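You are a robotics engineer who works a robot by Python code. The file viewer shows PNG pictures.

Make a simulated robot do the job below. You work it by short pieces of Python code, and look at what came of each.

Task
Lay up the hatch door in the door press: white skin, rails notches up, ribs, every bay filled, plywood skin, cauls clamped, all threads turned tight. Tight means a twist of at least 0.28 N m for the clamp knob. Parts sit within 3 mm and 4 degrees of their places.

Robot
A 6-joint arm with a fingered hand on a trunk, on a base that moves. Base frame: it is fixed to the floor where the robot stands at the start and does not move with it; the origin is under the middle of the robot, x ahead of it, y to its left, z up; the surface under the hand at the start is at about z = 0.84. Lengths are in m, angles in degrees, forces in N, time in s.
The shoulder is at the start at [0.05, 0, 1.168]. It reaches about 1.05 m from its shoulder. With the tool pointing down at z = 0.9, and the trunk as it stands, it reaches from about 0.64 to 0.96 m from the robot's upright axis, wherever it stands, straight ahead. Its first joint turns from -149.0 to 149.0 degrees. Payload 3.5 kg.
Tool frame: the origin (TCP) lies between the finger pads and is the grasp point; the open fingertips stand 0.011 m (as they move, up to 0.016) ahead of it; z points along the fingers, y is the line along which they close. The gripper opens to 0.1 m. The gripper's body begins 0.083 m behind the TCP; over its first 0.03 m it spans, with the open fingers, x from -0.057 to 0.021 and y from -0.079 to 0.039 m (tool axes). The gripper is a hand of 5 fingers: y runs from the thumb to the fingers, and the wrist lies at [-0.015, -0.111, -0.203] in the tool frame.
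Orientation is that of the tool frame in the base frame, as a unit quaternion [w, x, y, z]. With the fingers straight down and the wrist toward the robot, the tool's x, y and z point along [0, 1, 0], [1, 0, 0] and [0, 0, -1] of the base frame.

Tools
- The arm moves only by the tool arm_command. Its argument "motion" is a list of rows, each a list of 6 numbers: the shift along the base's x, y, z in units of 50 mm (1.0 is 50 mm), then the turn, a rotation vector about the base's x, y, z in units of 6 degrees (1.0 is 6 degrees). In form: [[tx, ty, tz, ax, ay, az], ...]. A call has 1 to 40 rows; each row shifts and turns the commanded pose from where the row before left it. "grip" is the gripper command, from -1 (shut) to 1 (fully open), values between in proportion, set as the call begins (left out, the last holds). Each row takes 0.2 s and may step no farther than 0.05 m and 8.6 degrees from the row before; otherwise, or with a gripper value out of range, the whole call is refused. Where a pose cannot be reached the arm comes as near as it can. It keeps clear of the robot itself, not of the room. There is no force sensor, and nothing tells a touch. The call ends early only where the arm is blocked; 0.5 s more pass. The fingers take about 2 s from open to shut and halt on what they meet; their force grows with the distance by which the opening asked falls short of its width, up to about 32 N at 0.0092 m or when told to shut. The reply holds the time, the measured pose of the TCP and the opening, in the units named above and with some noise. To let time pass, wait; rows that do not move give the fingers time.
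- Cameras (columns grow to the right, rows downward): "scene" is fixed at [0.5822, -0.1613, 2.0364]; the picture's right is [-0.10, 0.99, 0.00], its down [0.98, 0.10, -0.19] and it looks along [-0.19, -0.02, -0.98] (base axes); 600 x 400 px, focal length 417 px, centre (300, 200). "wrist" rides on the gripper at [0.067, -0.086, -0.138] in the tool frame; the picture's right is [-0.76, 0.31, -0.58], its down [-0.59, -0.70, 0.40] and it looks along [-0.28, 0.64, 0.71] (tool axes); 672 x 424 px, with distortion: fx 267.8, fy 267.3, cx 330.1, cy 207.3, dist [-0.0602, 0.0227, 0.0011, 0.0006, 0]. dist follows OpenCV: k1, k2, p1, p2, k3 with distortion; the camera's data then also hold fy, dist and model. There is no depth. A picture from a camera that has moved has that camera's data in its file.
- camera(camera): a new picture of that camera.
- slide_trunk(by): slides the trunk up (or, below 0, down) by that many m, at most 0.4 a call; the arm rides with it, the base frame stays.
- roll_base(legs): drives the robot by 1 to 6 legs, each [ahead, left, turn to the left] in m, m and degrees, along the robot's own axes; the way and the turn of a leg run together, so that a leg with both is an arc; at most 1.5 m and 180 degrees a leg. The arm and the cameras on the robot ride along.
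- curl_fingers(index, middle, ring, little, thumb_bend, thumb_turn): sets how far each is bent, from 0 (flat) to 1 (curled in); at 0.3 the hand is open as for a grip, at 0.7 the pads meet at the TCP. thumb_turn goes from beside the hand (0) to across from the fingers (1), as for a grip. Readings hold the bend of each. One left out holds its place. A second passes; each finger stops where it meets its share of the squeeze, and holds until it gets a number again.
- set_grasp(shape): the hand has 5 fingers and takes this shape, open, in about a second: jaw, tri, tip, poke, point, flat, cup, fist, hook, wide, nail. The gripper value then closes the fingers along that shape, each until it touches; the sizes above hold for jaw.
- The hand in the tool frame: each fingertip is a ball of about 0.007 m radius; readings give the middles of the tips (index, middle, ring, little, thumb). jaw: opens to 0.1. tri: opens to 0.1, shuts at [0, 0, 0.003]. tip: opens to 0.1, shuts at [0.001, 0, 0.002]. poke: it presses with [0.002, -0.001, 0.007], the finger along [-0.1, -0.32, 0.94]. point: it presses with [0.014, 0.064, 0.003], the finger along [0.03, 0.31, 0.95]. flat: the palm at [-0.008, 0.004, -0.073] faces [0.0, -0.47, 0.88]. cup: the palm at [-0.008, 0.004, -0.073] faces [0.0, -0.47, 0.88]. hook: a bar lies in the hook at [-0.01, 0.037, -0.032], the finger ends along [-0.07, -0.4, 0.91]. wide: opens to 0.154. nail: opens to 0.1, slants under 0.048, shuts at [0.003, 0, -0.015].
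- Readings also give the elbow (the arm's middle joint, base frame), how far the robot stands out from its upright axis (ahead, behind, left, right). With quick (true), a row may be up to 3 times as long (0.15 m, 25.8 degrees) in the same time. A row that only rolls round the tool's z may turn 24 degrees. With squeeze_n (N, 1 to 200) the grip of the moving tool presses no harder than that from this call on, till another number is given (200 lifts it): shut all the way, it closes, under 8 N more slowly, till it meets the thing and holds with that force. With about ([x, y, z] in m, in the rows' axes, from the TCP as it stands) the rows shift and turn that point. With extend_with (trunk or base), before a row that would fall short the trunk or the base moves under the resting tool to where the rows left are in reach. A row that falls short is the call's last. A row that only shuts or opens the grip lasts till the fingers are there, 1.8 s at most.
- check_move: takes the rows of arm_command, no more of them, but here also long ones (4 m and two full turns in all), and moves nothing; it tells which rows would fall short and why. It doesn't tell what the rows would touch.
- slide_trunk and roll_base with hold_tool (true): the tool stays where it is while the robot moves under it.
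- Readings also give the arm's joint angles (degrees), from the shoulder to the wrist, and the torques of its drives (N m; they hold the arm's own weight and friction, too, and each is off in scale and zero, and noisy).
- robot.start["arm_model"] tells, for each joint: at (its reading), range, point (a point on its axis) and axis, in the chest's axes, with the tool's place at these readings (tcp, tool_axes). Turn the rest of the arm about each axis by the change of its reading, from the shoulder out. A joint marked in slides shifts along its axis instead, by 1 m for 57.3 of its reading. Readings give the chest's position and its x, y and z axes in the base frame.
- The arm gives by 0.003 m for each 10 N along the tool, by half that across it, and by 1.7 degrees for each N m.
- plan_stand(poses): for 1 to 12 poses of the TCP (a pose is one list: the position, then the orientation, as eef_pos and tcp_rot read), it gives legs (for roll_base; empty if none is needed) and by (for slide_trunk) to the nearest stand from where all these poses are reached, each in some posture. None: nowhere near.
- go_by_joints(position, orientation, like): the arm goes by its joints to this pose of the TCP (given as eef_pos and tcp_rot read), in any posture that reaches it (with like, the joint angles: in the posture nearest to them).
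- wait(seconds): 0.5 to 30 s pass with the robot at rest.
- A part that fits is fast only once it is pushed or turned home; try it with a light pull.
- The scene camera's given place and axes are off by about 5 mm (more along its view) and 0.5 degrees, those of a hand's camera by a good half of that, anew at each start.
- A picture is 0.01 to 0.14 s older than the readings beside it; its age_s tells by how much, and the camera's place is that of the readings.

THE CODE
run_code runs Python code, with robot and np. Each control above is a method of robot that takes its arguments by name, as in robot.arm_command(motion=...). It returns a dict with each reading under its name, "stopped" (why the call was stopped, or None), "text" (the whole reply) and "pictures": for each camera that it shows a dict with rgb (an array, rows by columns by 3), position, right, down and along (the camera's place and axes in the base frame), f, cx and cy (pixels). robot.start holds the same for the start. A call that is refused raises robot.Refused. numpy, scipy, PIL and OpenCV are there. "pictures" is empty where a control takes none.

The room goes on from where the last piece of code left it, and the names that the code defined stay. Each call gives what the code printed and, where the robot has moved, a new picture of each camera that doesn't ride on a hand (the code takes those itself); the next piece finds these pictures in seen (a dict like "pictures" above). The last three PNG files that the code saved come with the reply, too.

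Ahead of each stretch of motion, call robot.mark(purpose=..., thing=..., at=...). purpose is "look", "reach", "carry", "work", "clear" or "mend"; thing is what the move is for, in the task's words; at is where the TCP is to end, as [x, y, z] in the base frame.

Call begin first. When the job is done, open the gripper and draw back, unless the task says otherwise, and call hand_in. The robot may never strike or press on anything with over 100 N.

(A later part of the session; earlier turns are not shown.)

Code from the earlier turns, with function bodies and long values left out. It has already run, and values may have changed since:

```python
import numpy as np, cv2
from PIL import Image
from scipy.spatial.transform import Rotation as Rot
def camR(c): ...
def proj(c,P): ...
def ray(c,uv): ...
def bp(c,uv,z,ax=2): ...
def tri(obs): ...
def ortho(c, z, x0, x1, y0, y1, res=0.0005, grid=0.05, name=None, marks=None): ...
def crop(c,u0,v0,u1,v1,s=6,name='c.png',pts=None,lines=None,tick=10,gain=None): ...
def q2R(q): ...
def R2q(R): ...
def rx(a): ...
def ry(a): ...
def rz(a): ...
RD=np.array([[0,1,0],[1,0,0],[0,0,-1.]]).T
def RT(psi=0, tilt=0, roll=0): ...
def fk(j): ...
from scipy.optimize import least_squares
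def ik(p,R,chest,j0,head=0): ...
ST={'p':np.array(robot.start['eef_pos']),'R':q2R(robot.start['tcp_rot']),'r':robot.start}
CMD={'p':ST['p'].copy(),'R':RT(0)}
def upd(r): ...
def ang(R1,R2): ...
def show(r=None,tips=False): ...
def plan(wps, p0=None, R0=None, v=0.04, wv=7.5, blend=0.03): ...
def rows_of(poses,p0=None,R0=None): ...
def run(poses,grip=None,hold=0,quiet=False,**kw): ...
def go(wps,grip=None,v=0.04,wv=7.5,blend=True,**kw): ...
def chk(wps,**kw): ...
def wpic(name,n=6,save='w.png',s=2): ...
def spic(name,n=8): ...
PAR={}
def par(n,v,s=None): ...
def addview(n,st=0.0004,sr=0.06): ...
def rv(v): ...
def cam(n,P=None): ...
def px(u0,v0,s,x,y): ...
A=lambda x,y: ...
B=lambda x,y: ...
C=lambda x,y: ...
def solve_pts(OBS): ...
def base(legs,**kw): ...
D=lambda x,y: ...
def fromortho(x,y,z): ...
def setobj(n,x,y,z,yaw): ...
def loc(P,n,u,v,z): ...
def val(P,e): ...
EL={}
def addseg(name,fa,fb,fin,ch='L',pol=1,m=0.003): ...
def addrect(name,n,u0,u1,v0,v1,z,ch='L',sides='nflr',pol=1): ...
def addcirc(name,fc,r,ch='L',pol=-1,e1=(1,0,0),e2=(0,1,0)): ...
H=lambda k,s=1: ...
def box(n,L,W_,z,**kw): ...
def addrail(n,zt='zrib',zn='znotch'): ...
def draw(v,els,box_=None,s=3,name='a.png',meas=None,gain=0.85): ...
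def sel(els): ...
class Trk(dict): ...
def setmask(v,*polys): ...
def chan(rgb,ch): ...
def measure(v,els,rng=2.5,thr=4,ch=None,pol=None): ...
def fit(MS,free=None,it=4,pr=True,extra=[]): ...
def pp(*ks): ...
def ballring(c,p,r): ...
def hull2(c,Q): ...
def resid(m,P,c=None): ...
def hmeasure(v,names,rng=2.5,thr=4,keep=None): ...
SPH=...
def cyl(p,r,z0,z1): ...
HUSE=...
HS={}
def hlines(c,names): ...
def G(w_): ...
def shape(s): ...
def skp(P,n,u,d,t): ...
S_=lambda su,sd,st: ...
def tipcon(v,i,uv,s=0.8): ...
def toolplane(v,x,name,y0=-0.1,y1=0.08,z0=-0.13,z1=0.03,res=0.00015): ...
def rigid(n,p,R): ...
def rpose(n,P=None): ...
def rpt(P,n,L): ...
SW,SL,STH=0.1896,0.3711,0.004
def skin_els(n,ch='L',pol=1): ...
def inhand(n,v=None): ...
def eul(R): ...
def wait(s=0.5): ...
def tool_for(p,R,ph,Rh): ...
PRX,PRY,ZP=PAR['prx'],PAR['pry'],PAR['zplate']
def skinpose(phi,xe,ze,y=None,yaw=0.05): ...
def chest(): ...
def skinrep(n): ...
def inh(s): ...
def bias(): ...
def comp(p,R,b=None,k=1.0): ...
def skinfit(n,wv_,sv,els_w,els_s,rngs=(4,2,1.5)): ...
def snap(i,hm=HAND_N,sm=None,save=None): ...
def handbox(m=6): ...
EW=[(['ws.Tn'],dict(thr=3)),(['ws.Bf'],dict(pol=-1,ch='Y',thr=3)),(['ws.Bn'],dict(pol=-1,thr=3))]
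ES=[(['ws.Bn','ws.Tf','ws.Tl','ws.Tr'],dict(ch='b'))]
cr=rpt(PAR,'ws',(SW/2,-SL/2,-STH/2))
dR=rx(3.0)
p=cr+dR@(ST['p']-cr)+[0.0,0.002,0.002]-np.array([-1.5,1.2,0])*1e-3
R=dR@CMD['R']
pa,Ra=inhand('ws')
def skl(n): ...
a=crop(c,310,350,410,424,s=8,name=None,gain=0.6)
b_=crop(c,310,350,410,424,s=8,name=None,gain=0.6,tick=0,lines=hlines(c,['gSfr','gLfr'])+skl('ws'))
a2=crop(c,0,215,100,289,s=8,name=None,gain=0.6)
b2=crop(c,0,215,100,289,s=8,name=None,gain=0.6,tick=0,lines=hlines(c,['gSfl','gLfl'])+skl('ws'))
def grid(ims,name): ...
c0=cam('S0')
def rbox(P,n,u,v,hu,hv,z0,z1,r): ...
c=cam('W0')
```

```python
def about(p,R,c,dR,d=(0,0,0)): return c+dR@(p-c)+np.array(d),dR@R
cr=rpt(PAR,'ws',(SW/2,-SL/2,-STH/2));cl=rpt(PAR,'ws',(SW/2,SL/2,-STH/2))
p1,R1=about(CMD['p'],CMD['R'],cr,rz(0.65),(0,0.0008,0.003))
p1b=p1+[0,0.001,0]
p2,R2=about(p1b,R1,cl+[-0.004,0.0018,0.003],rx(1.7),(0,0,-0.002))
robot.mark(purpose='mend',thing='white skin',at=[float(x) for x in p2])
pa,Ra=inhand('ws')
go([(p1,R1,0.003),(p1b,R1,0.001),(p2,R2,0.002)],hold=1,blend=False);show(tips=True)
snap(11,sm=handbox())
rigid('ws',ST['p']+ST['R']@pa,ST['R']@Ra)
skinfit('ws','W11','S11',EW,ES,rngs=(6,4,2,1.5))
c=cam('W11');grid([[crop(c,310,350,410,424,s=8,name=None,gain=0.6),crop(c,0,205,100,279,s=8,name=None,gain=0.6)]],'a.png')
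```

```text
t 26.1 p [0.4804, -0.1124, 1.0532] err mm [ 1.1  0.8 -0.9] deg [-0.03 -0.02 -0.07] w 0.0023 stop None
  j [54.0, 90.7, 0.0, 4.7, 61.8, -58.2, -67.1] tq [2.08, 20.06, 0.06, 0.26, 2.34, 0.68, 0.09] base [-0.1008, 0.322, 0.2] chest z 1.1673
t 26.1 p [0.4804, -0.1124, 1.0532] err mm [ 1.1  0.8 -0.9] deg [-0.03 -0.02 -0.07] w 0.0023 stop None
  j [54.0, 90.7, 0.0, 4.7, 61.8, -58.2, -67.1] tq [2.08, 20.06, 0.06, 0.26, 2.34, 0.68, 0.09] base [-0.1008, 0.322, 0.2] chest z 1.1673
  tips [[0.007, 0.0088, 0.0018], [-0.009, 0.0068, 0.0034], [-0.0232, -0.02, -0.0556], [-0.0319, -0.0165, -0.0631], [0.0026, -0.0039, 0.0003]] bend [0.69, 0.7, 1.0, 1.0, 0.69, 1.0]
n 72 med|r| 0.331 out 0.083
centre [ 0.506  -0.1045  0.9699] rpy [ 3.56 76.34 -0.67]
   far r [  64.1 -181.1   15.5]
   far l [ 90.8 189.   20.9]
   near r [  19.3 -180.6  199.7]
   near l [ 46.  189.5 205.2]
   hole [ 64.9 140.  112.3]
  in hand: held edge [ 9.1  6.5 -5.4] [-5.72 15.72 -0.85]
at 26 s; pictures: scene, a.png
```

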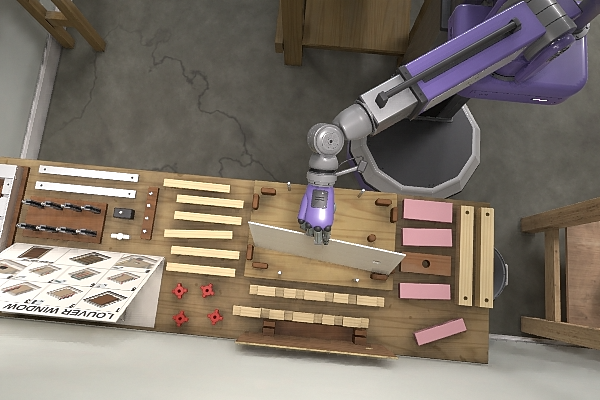

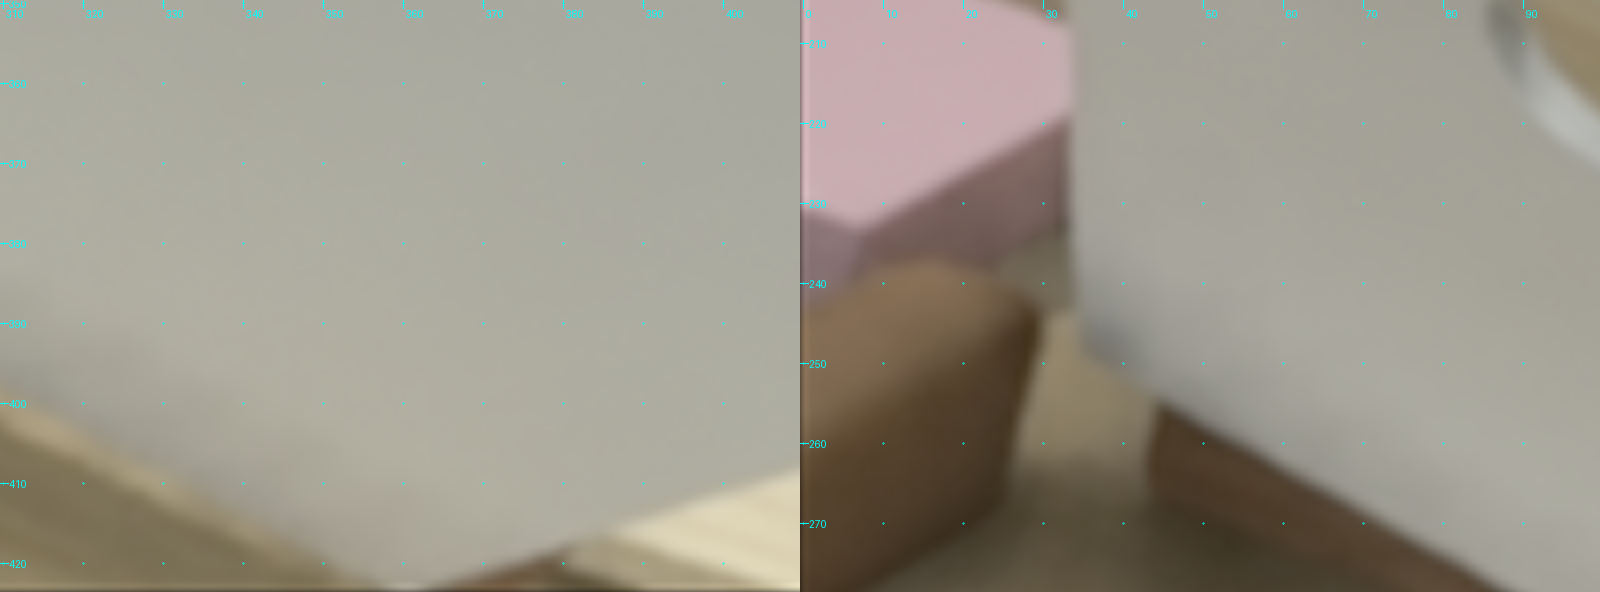

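```python
crop(cam('S11'),235,200,420,290,s=8,name='a.png',tick=5)
crop(cam('W11'),0,0,672,424,s=2,name='b.png',tick=50)
```

```text
at 26 s; pictures: a.png, b.png
```

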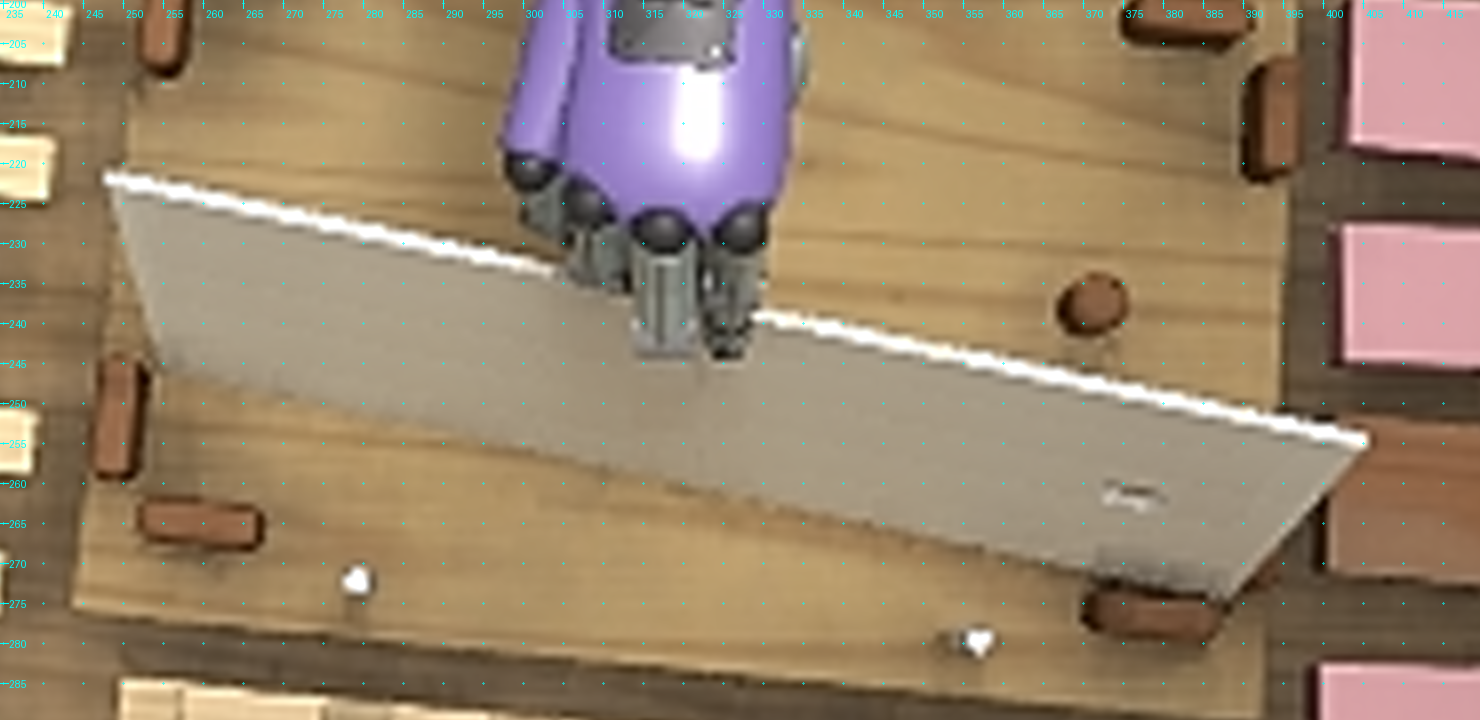

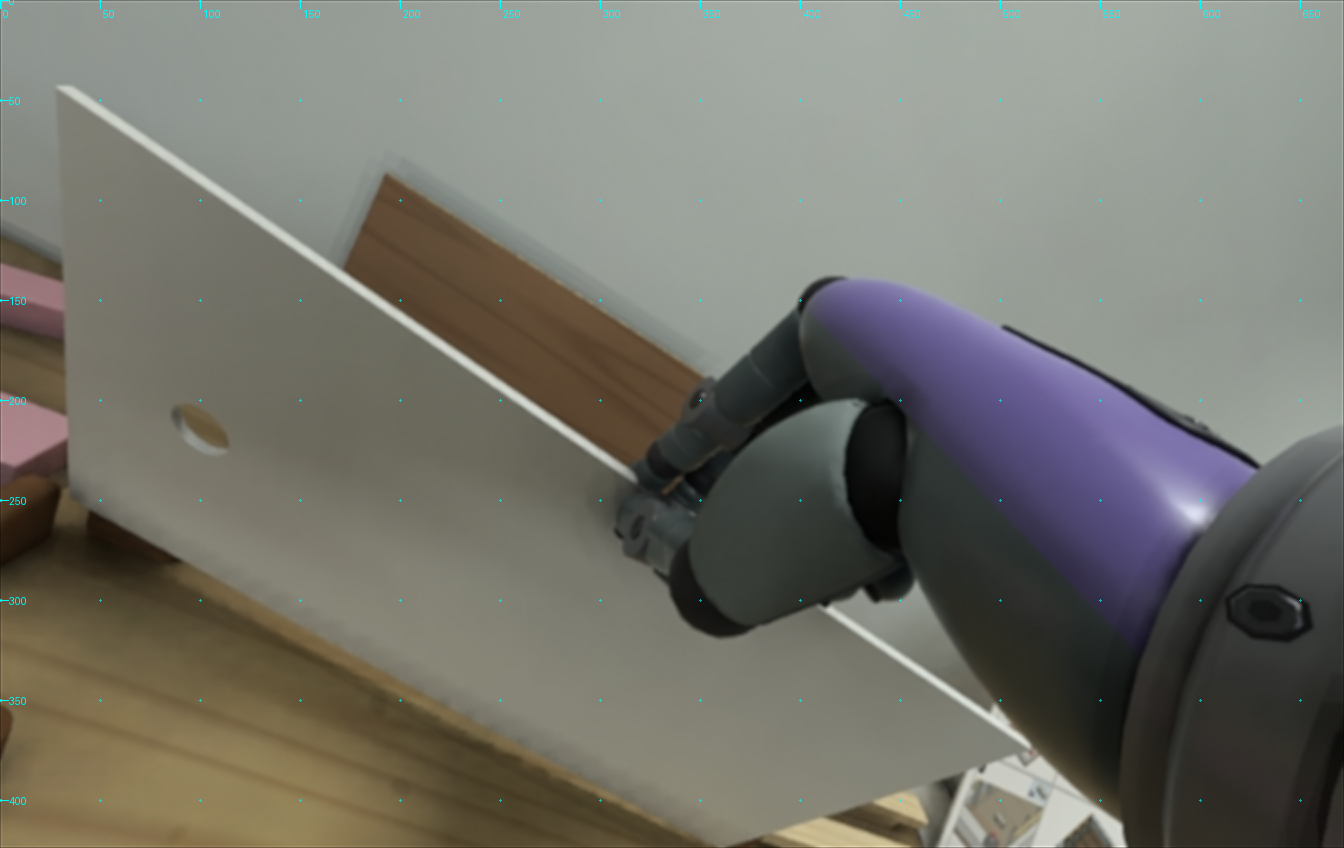

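```python
def ptfit(n,obs):
    def f(x):
        P=dict(PAR)
        for i in range(3): P[n+'_p%d'%i]=x[i];P[n+'_q%d'%i]=x[3+i]
        return np.ravel([proj(cam(v),rpt(P,n,L))[0]-uv for v,L,uv in obs])
    s=least_squares(f,[PAR[n+'_p%d'%i] for i in range(3)]+[PAR[n+'_q%d'%i] for i in range(3)],x_scale=0.01)
    for i in range(3): PAR[n+'_p%d'%i]=s.x[i];PAR[n+'_q%d'%i]=s.x[3+i]
    rigid(n,*rpose(n));print('pt res',np.round(s.fun,1))
K=lambda a,b,t:(a*SW/2,b*SL/2,t*STH/2)
ptfit('ws',[('W11',K(-1,1,-1),(27.5,42.8)),('W11',K(1,1,-1),(35,248)),('W11',K(1,-1,-1),(360,424.5)),('S11',K(-1,-1,0),(247.5,221.8)),('S11',K(-1,1,0),(405.5,254.5)),('S11',K(1,-1,1),(254.5,246)),('S11',K(1,1,1),(387.8,274.5))])
EW2=EW+[(['ws.Bl','ws.Br'],dict(pol=0,thr=3))]
skinfit('ws','W11','S11',EW2,ES,rngs=(3,2,1.5))
draw('W11',['ws'],None,2,'a.png');draw('S11',['ws'],(235,200,420,290),8,'b.png')
```

```text
pt res [ 0.1 -0.2  0.2  0.6 -0.2 -0.3  0.6 -0.5 -0.3 -0.2  0.5 -0.1  0.3 -0. ]
n 266 med|r| 0.155 out 0.015
centre [ 0.5007 -0.1068  0.9693] rpy [10.87 77.57  4.09]
   far r [  48.9 -180.8    9.7]
   far l [ 91.1 187.6  24.7]
   near r [   8.2 -183.7  194.8]
   near l [ 50.4 184.7 209.9]
   hole [ 65.2 137.2 115.3]
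  in hand: held edge [ 5.   3.8 -7.3] [-5.63 16.81 -3.77]
at 26 s; pictures: a.png, b.png
```

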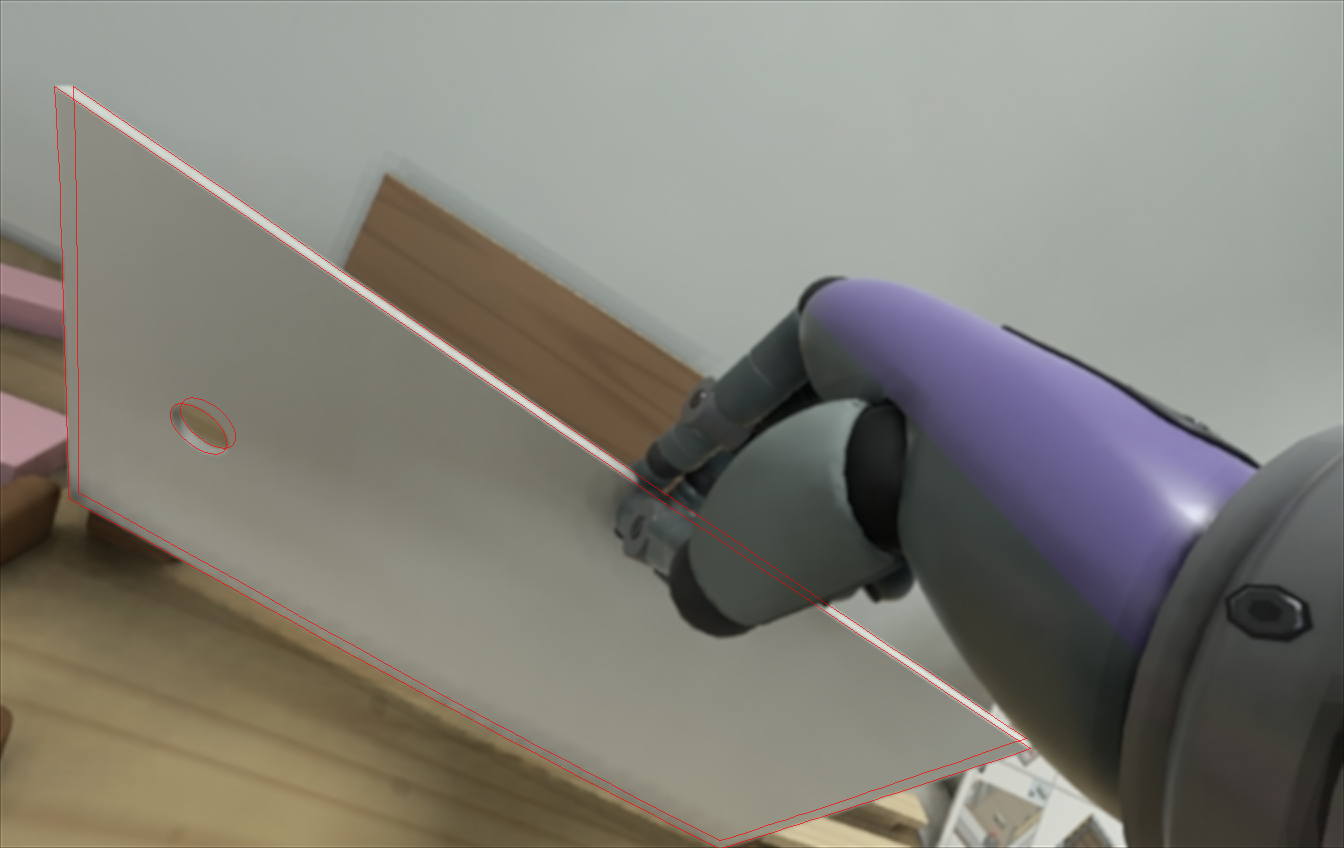

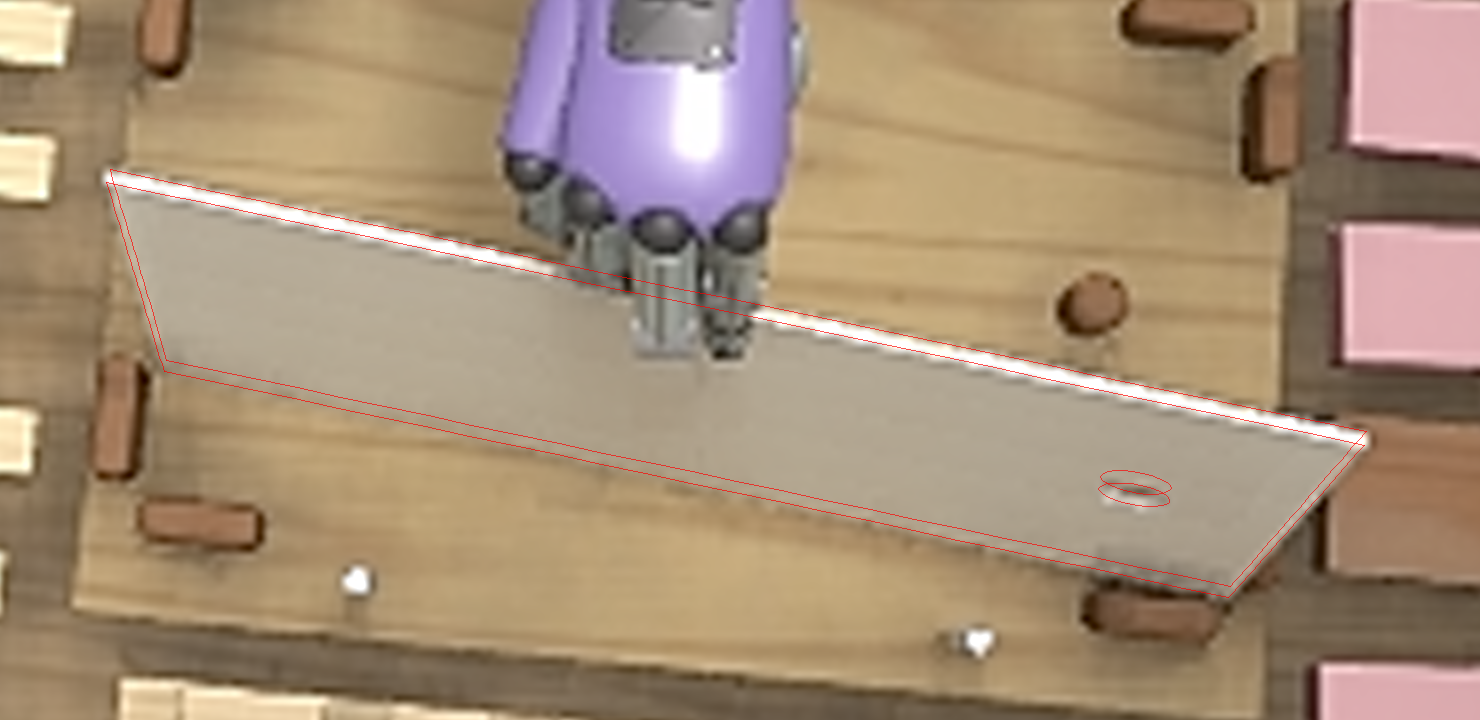

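```python
pa,Ra=inhand('ws');b=bias()
t1=comp(*tool_for(*skinpose(76.5,PRX+0.079,ZP+0.012,PRY+0.0005,yaw=-3.3),pa,Ra),b)
t2=comp(*tool_for(*skinpose(75,PRX+0.086,ZP+0.001,PRY+0.0002,yaw=-1.0),pa,Ra),b)
print(t1[0],t2[0],ang(t2[1],CMD['R']))
robot.mark(purpose='mend',thing='white skin',at=[float(x) for x in t2[0]])
go([t1+(0.003,),t2+(0.003,)],hold=1);show(tips=True)
snap(12,sm=handbox())
rigid('ws',ST['p']+ST['R']@pa,ST['R']@Ra)
skinfit('ws','W12','S12',EW2,ES,rngs=(8,4,2,1.5))
draw('W12',['ws'],None,2,'a.png');draw('S12',['ws'],(235,200,420,290),8,'b.png')
```

```text
[ 0.48519299 -0.11091456  1.04833314] [ 0.48770671 -0.11280849  1.03618445] 6.574567080544135
t 28.1 p [0.488, -0.111, 1.0359] err mm [ 0.3  1.8 -0.3] deg [ 0.1  -0.12 -0.01] w 0.0018 stop None
  j [54.3, 88.0, 0.0, 5.6, 67.3, -60.7, -76.6] tq [2.23, 20.28, -0.13, -0.6, 2.51, 0.19, 0.05] base [-0.1008, 0.322, 0.2] chest z 1.1673
t 28.1 p [0.488, -0.111, 1.0359] err mm [ 0.3  1.8 -0.3] deg [ 0.1  -0.12 -0.01] w 0.0018 stop None
  j [54.3, 88.0, 0.0, 5.6, 67.3, -60.7, -76.6] tq [2.23, 20.28, -0.13, -0.6, 2.51, 0.19, 0.05] base [-0.1008, 0.322, 0.2] chest z 1.1673
  tips [[0.0078, 0.0092, 0.0023], [-0.008, 0.0074, 0.0034], [-0.0232, -0.02, -0.0556], [-0.0319, -0.0165, -0.0631], [0.0041, -0.0038, -0.0004]] bend [0.69, 0.7, 1.0, 1.0, 0.69, 1.0]
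n 271 med|r| 0.244 out 0.004
centre [ 0.5115 -0.1065  0.9518] rpy [-0.34 75.45 -2.29]
   far r [  78.  -184.2    0.6]
   far l [9.070e+01 1.867e+02 1.000e-01]
   near r [  30.4 -182.3  184.2]
   near l [ 43.1 188.6 183.6]
   hole [ 65.2 138.3  91.9]
  in hand: held edge [ 5.9  3.9 -6.1] [-6.4  17.26 -4.79]
at 28 s; pictures: scene, a.png, b.png
```

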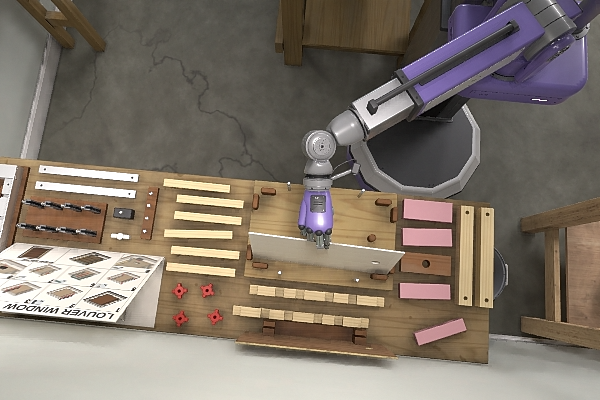

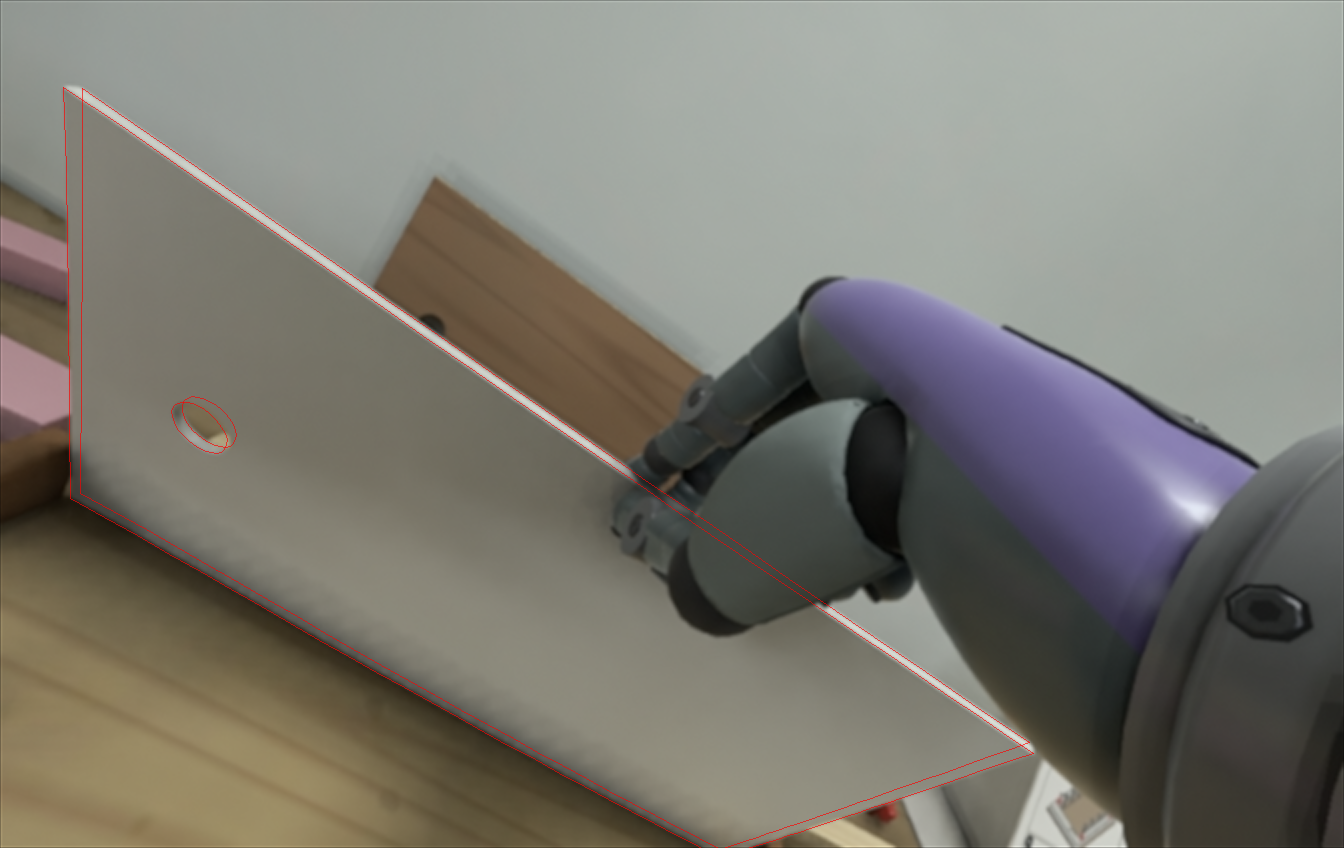

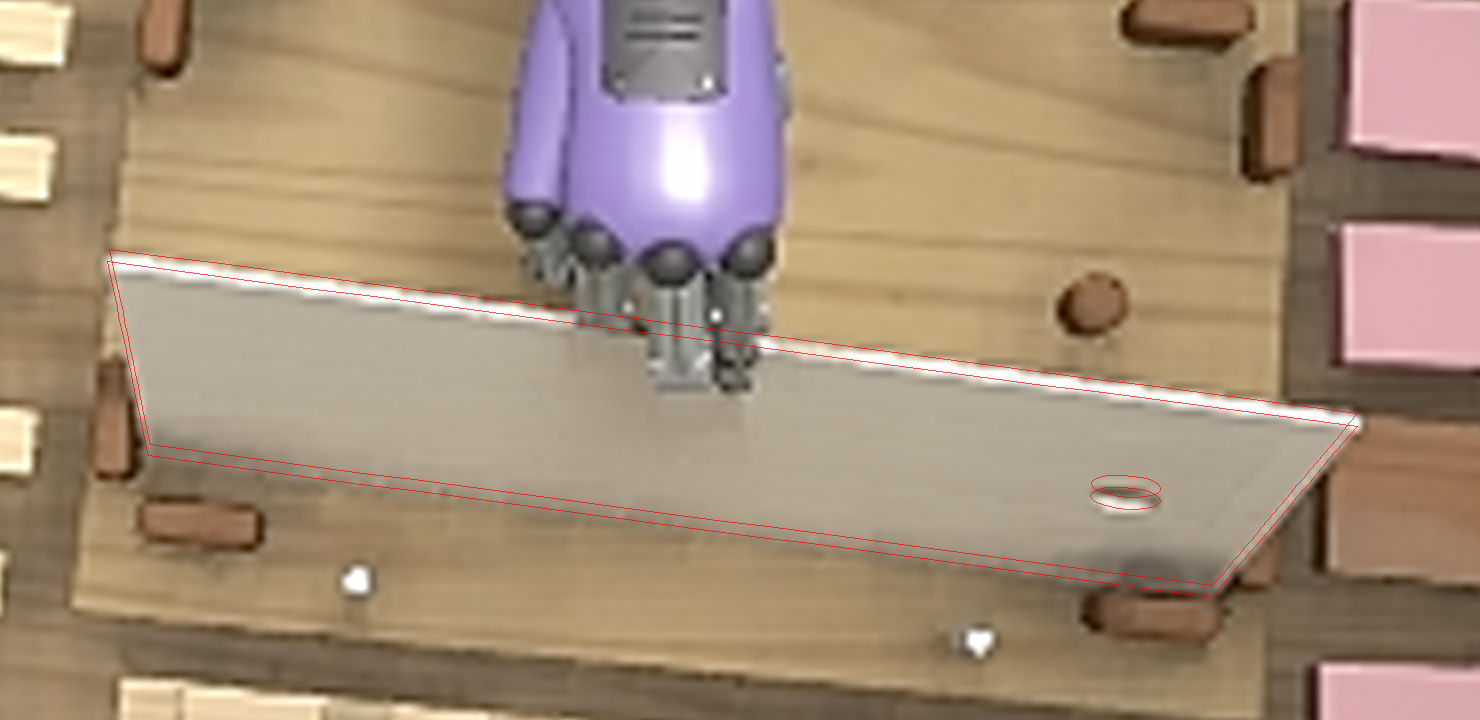

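```python
PT=np.array([0.002,0.002,0.001])
def foldpose(phi,v,dl,pa,Ra,ze=-0.0003,y=0.0,yaw=0.0,hy=None):
    p,R=skinpose(phi,PRX+v,ZP+ze,PRY+y,yaw);pin=p+R@(Ra.T@(PT-pa))
    e=Rot.from_matrix(RD@Ra@ry(-90)).as_euler('xyz',degrees=True)
    Rh_=RD.T@rz(e[2] if hy is None else hy)@ry(dl)@rx(e[0])@ry(90);Rt=R@Rh_.T
    return pin-Rt@PT,Rt
pa,Ra=inhand('ws');b=(np.array([-0.0005,0.0015,-0.0003]),np.eye(3))
wp=[comp(*foldpose(phi,v,dl,pa,Ra,y=y,yaw=yw,hy=hy),b)+(0.012,) for phi,v,dl,y,yw,hy in [(70,0.086,17,0.0008,-1.3,-4.8),(62,0.089,15,0.0003,-0.5,-4.5),(54,0.092,13,0,0,-4),(46,0.0935,11,0,0,-3.5),(38,0.094,9,0,0,-3),(30,0.094,7,0,0,-3)]]
for w_ in wp: print(np.round(w_[0],4),ik(w_[0],w_[1],chest(),ST['r']['joint angles'],0.2))
rows=rows_of(plan(wp,wv=4.5));print(len(rows),robot.check_move(motion=rows)['text'])
```

```text
[ 0.4737 -0.1133  1.0304] (array([ 56.7,  85.5,   0. ,   5.2,  74.8, -61.9, -83.5]), True)
[ 0.4534 -0.1145  1.0202] (array([ 59.3,  82.1,   0. ,   4.7,  83.1, -64.5, -91.6]), True)
[ 0.4349 -0.1155  1.0069] (array([ 61.7,  78.2,   0. ,   4.5,  90.9, -67.7, -99. ]), True)
[ 0.4168 -0.1155  0.9906] (array([  63.7,   74. ,    0. ,    4.5,   98.1,  -71.4, -105.9]), True)
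[ 0.4002 -0.1155  0.9718] (array([  65.4,   69.6,    0. ,    4.8,  104.6,  -75.9, -112.2]), True)
[ 0.3858 -0.1155  0.9508] (array([  66.7,   65.3,    0. ,    5.5,  110.2,  -81.2, -117.9]), True)
12 every row is in reach
fingertips at the last pose, as now bent (base frame): [[0.391, -0.106, 0.958], [0.393, -0.122, 0.956], [0.33, -0.145, 0.953], [0.325, -0.154, 0.959], [0.383, -0.111, 0.947]]
at 28 s; pictures: scene
```

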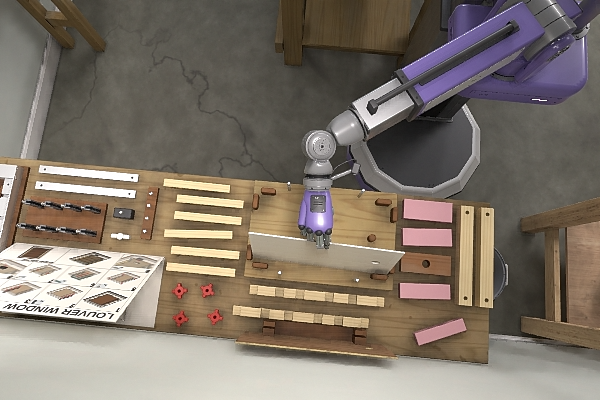

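```python
robot.mark(purpose='carry',thing='white skin',at=[float(x) for x in wp[-1][0]])
go(wp[:3],wv=4)
if np.linalg.norm(ST['p']-CMD['p'])<0.0035: go(wp[3:],wv=4,hold=1)
show(tips=True)
snap(13,sm=handbox(),save='w.png')
rigid('ws',*skinpose(30,PRX+0.094,ZP))
crop(cam('S13'),235,170,420,290,s=8,name='b.png',tick=5)
```

```text
t 29.8 p [0.4329, -0.1134, 1.0087] err mm [-2.   2.1  1.8] deg [ 0.05 -0.28 -0.04] w 0.0021 stop None
  j [61.5, 78.3, 0.0, 4.3, 91.2, -67.8, -99.1] tq [2.84, 15.78, -0.05, 0.09, 1.59, 1.02, -0.16] base [-0.1008, 0.3221, 0.2] chest z 1.1674
t 31.6 p [0.3843, -0.114, 0.9512] err mm [-1.5  1.5  0.4] deg [-0.12 -0.49 -0.39] w 0.0003 stop None
  j [66.5, 65.1, 0.0, 5.3, 110.7, -81.2, -118.5] tq [2.06, 17.2, 0.03, -9.27, 1.72, -0.98, 0.11] base [-0.1008, 0.322, 0.2] chest z 1.1668
t 31.6 p [0.3843, -0.114, 0.9512] err mm [-1.5  1.5  0.4] deg [-0.12 -0.49 -0.39] w 0.0003 stop None
  j [66.5, 65.1, 0.0, 5.3, 110.7, -81.2, -118.5] tq [2.06, 17.2, 0.03, -9.27, 1.72, -0.98, 0.11] base [-0.1008, 0.322, 0.2] chest z 1.1668
  tips [[0.0092, 0.0078, 0.0024], [-0.0074, 0.007, 0.0039], [-0.0232, -0.02, -0.0556], [-0.0319, -0.0165, -0.0631], [0.0039, -0.0043, 0.0]] bend [0.69, 0.7, 1.0, 1.0, 0.69, 1.0]
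at 32 s; pictures: scene, w.png, b.png
```

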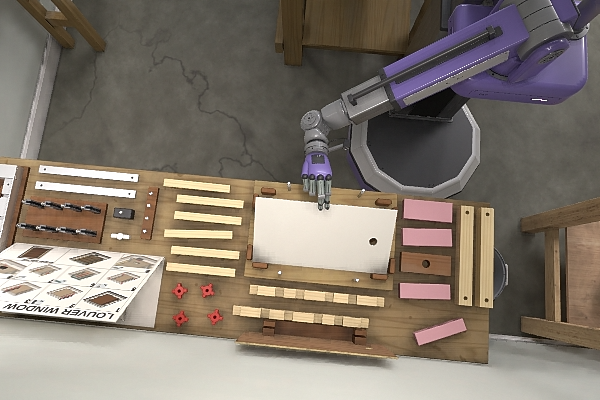

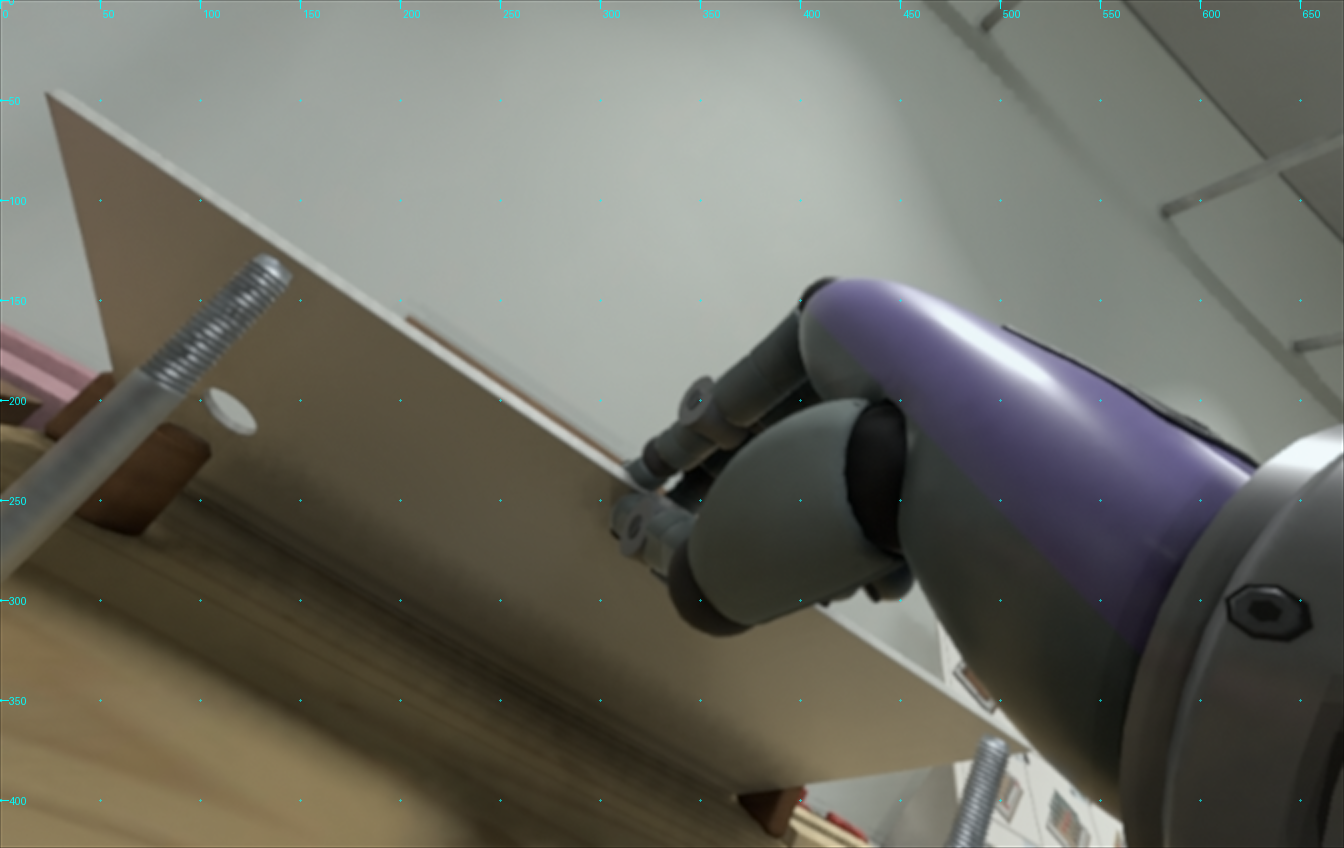

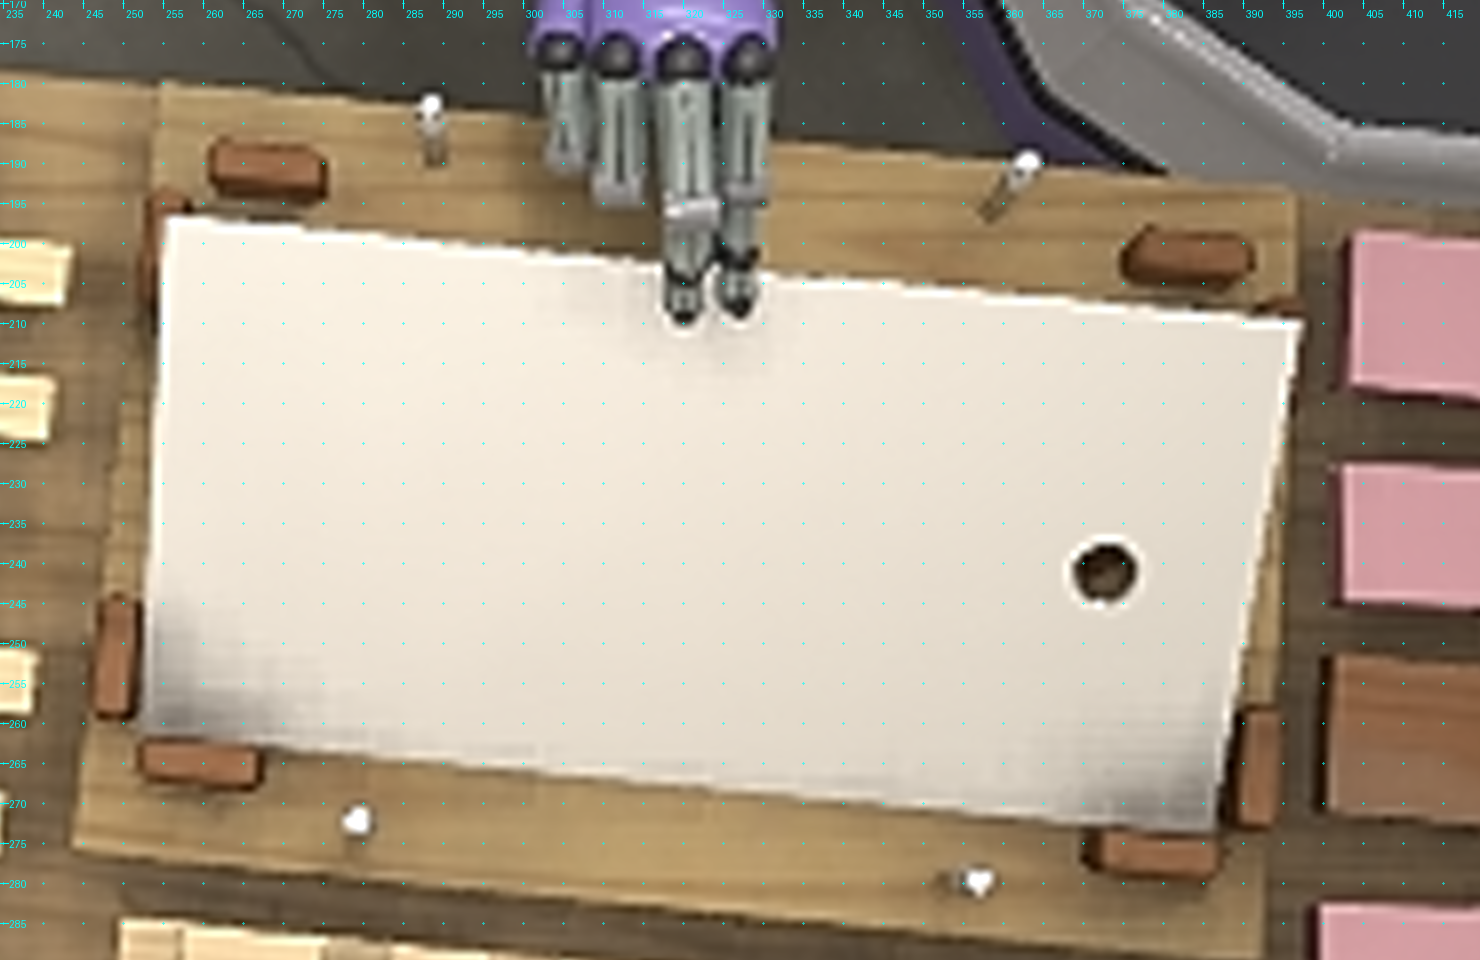

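```python
c=cam('W13')
crop(c,0,100,180,300,s=6,name='a.png',gain=0.6,lines=hlines(c,['studnl','peg','gSfl'])+[EL['ws.Bh']['f'](PAR,np.linspace(0,1,25))]+skl('ws'))
crop(c,350,340,540,424,s=8,name='b.png',gain=0.6,lines=hlines(c,['studnr','gSfr'])+skl('ws'))
```

```text
at 32 s; pictures: a.png, b.png
```

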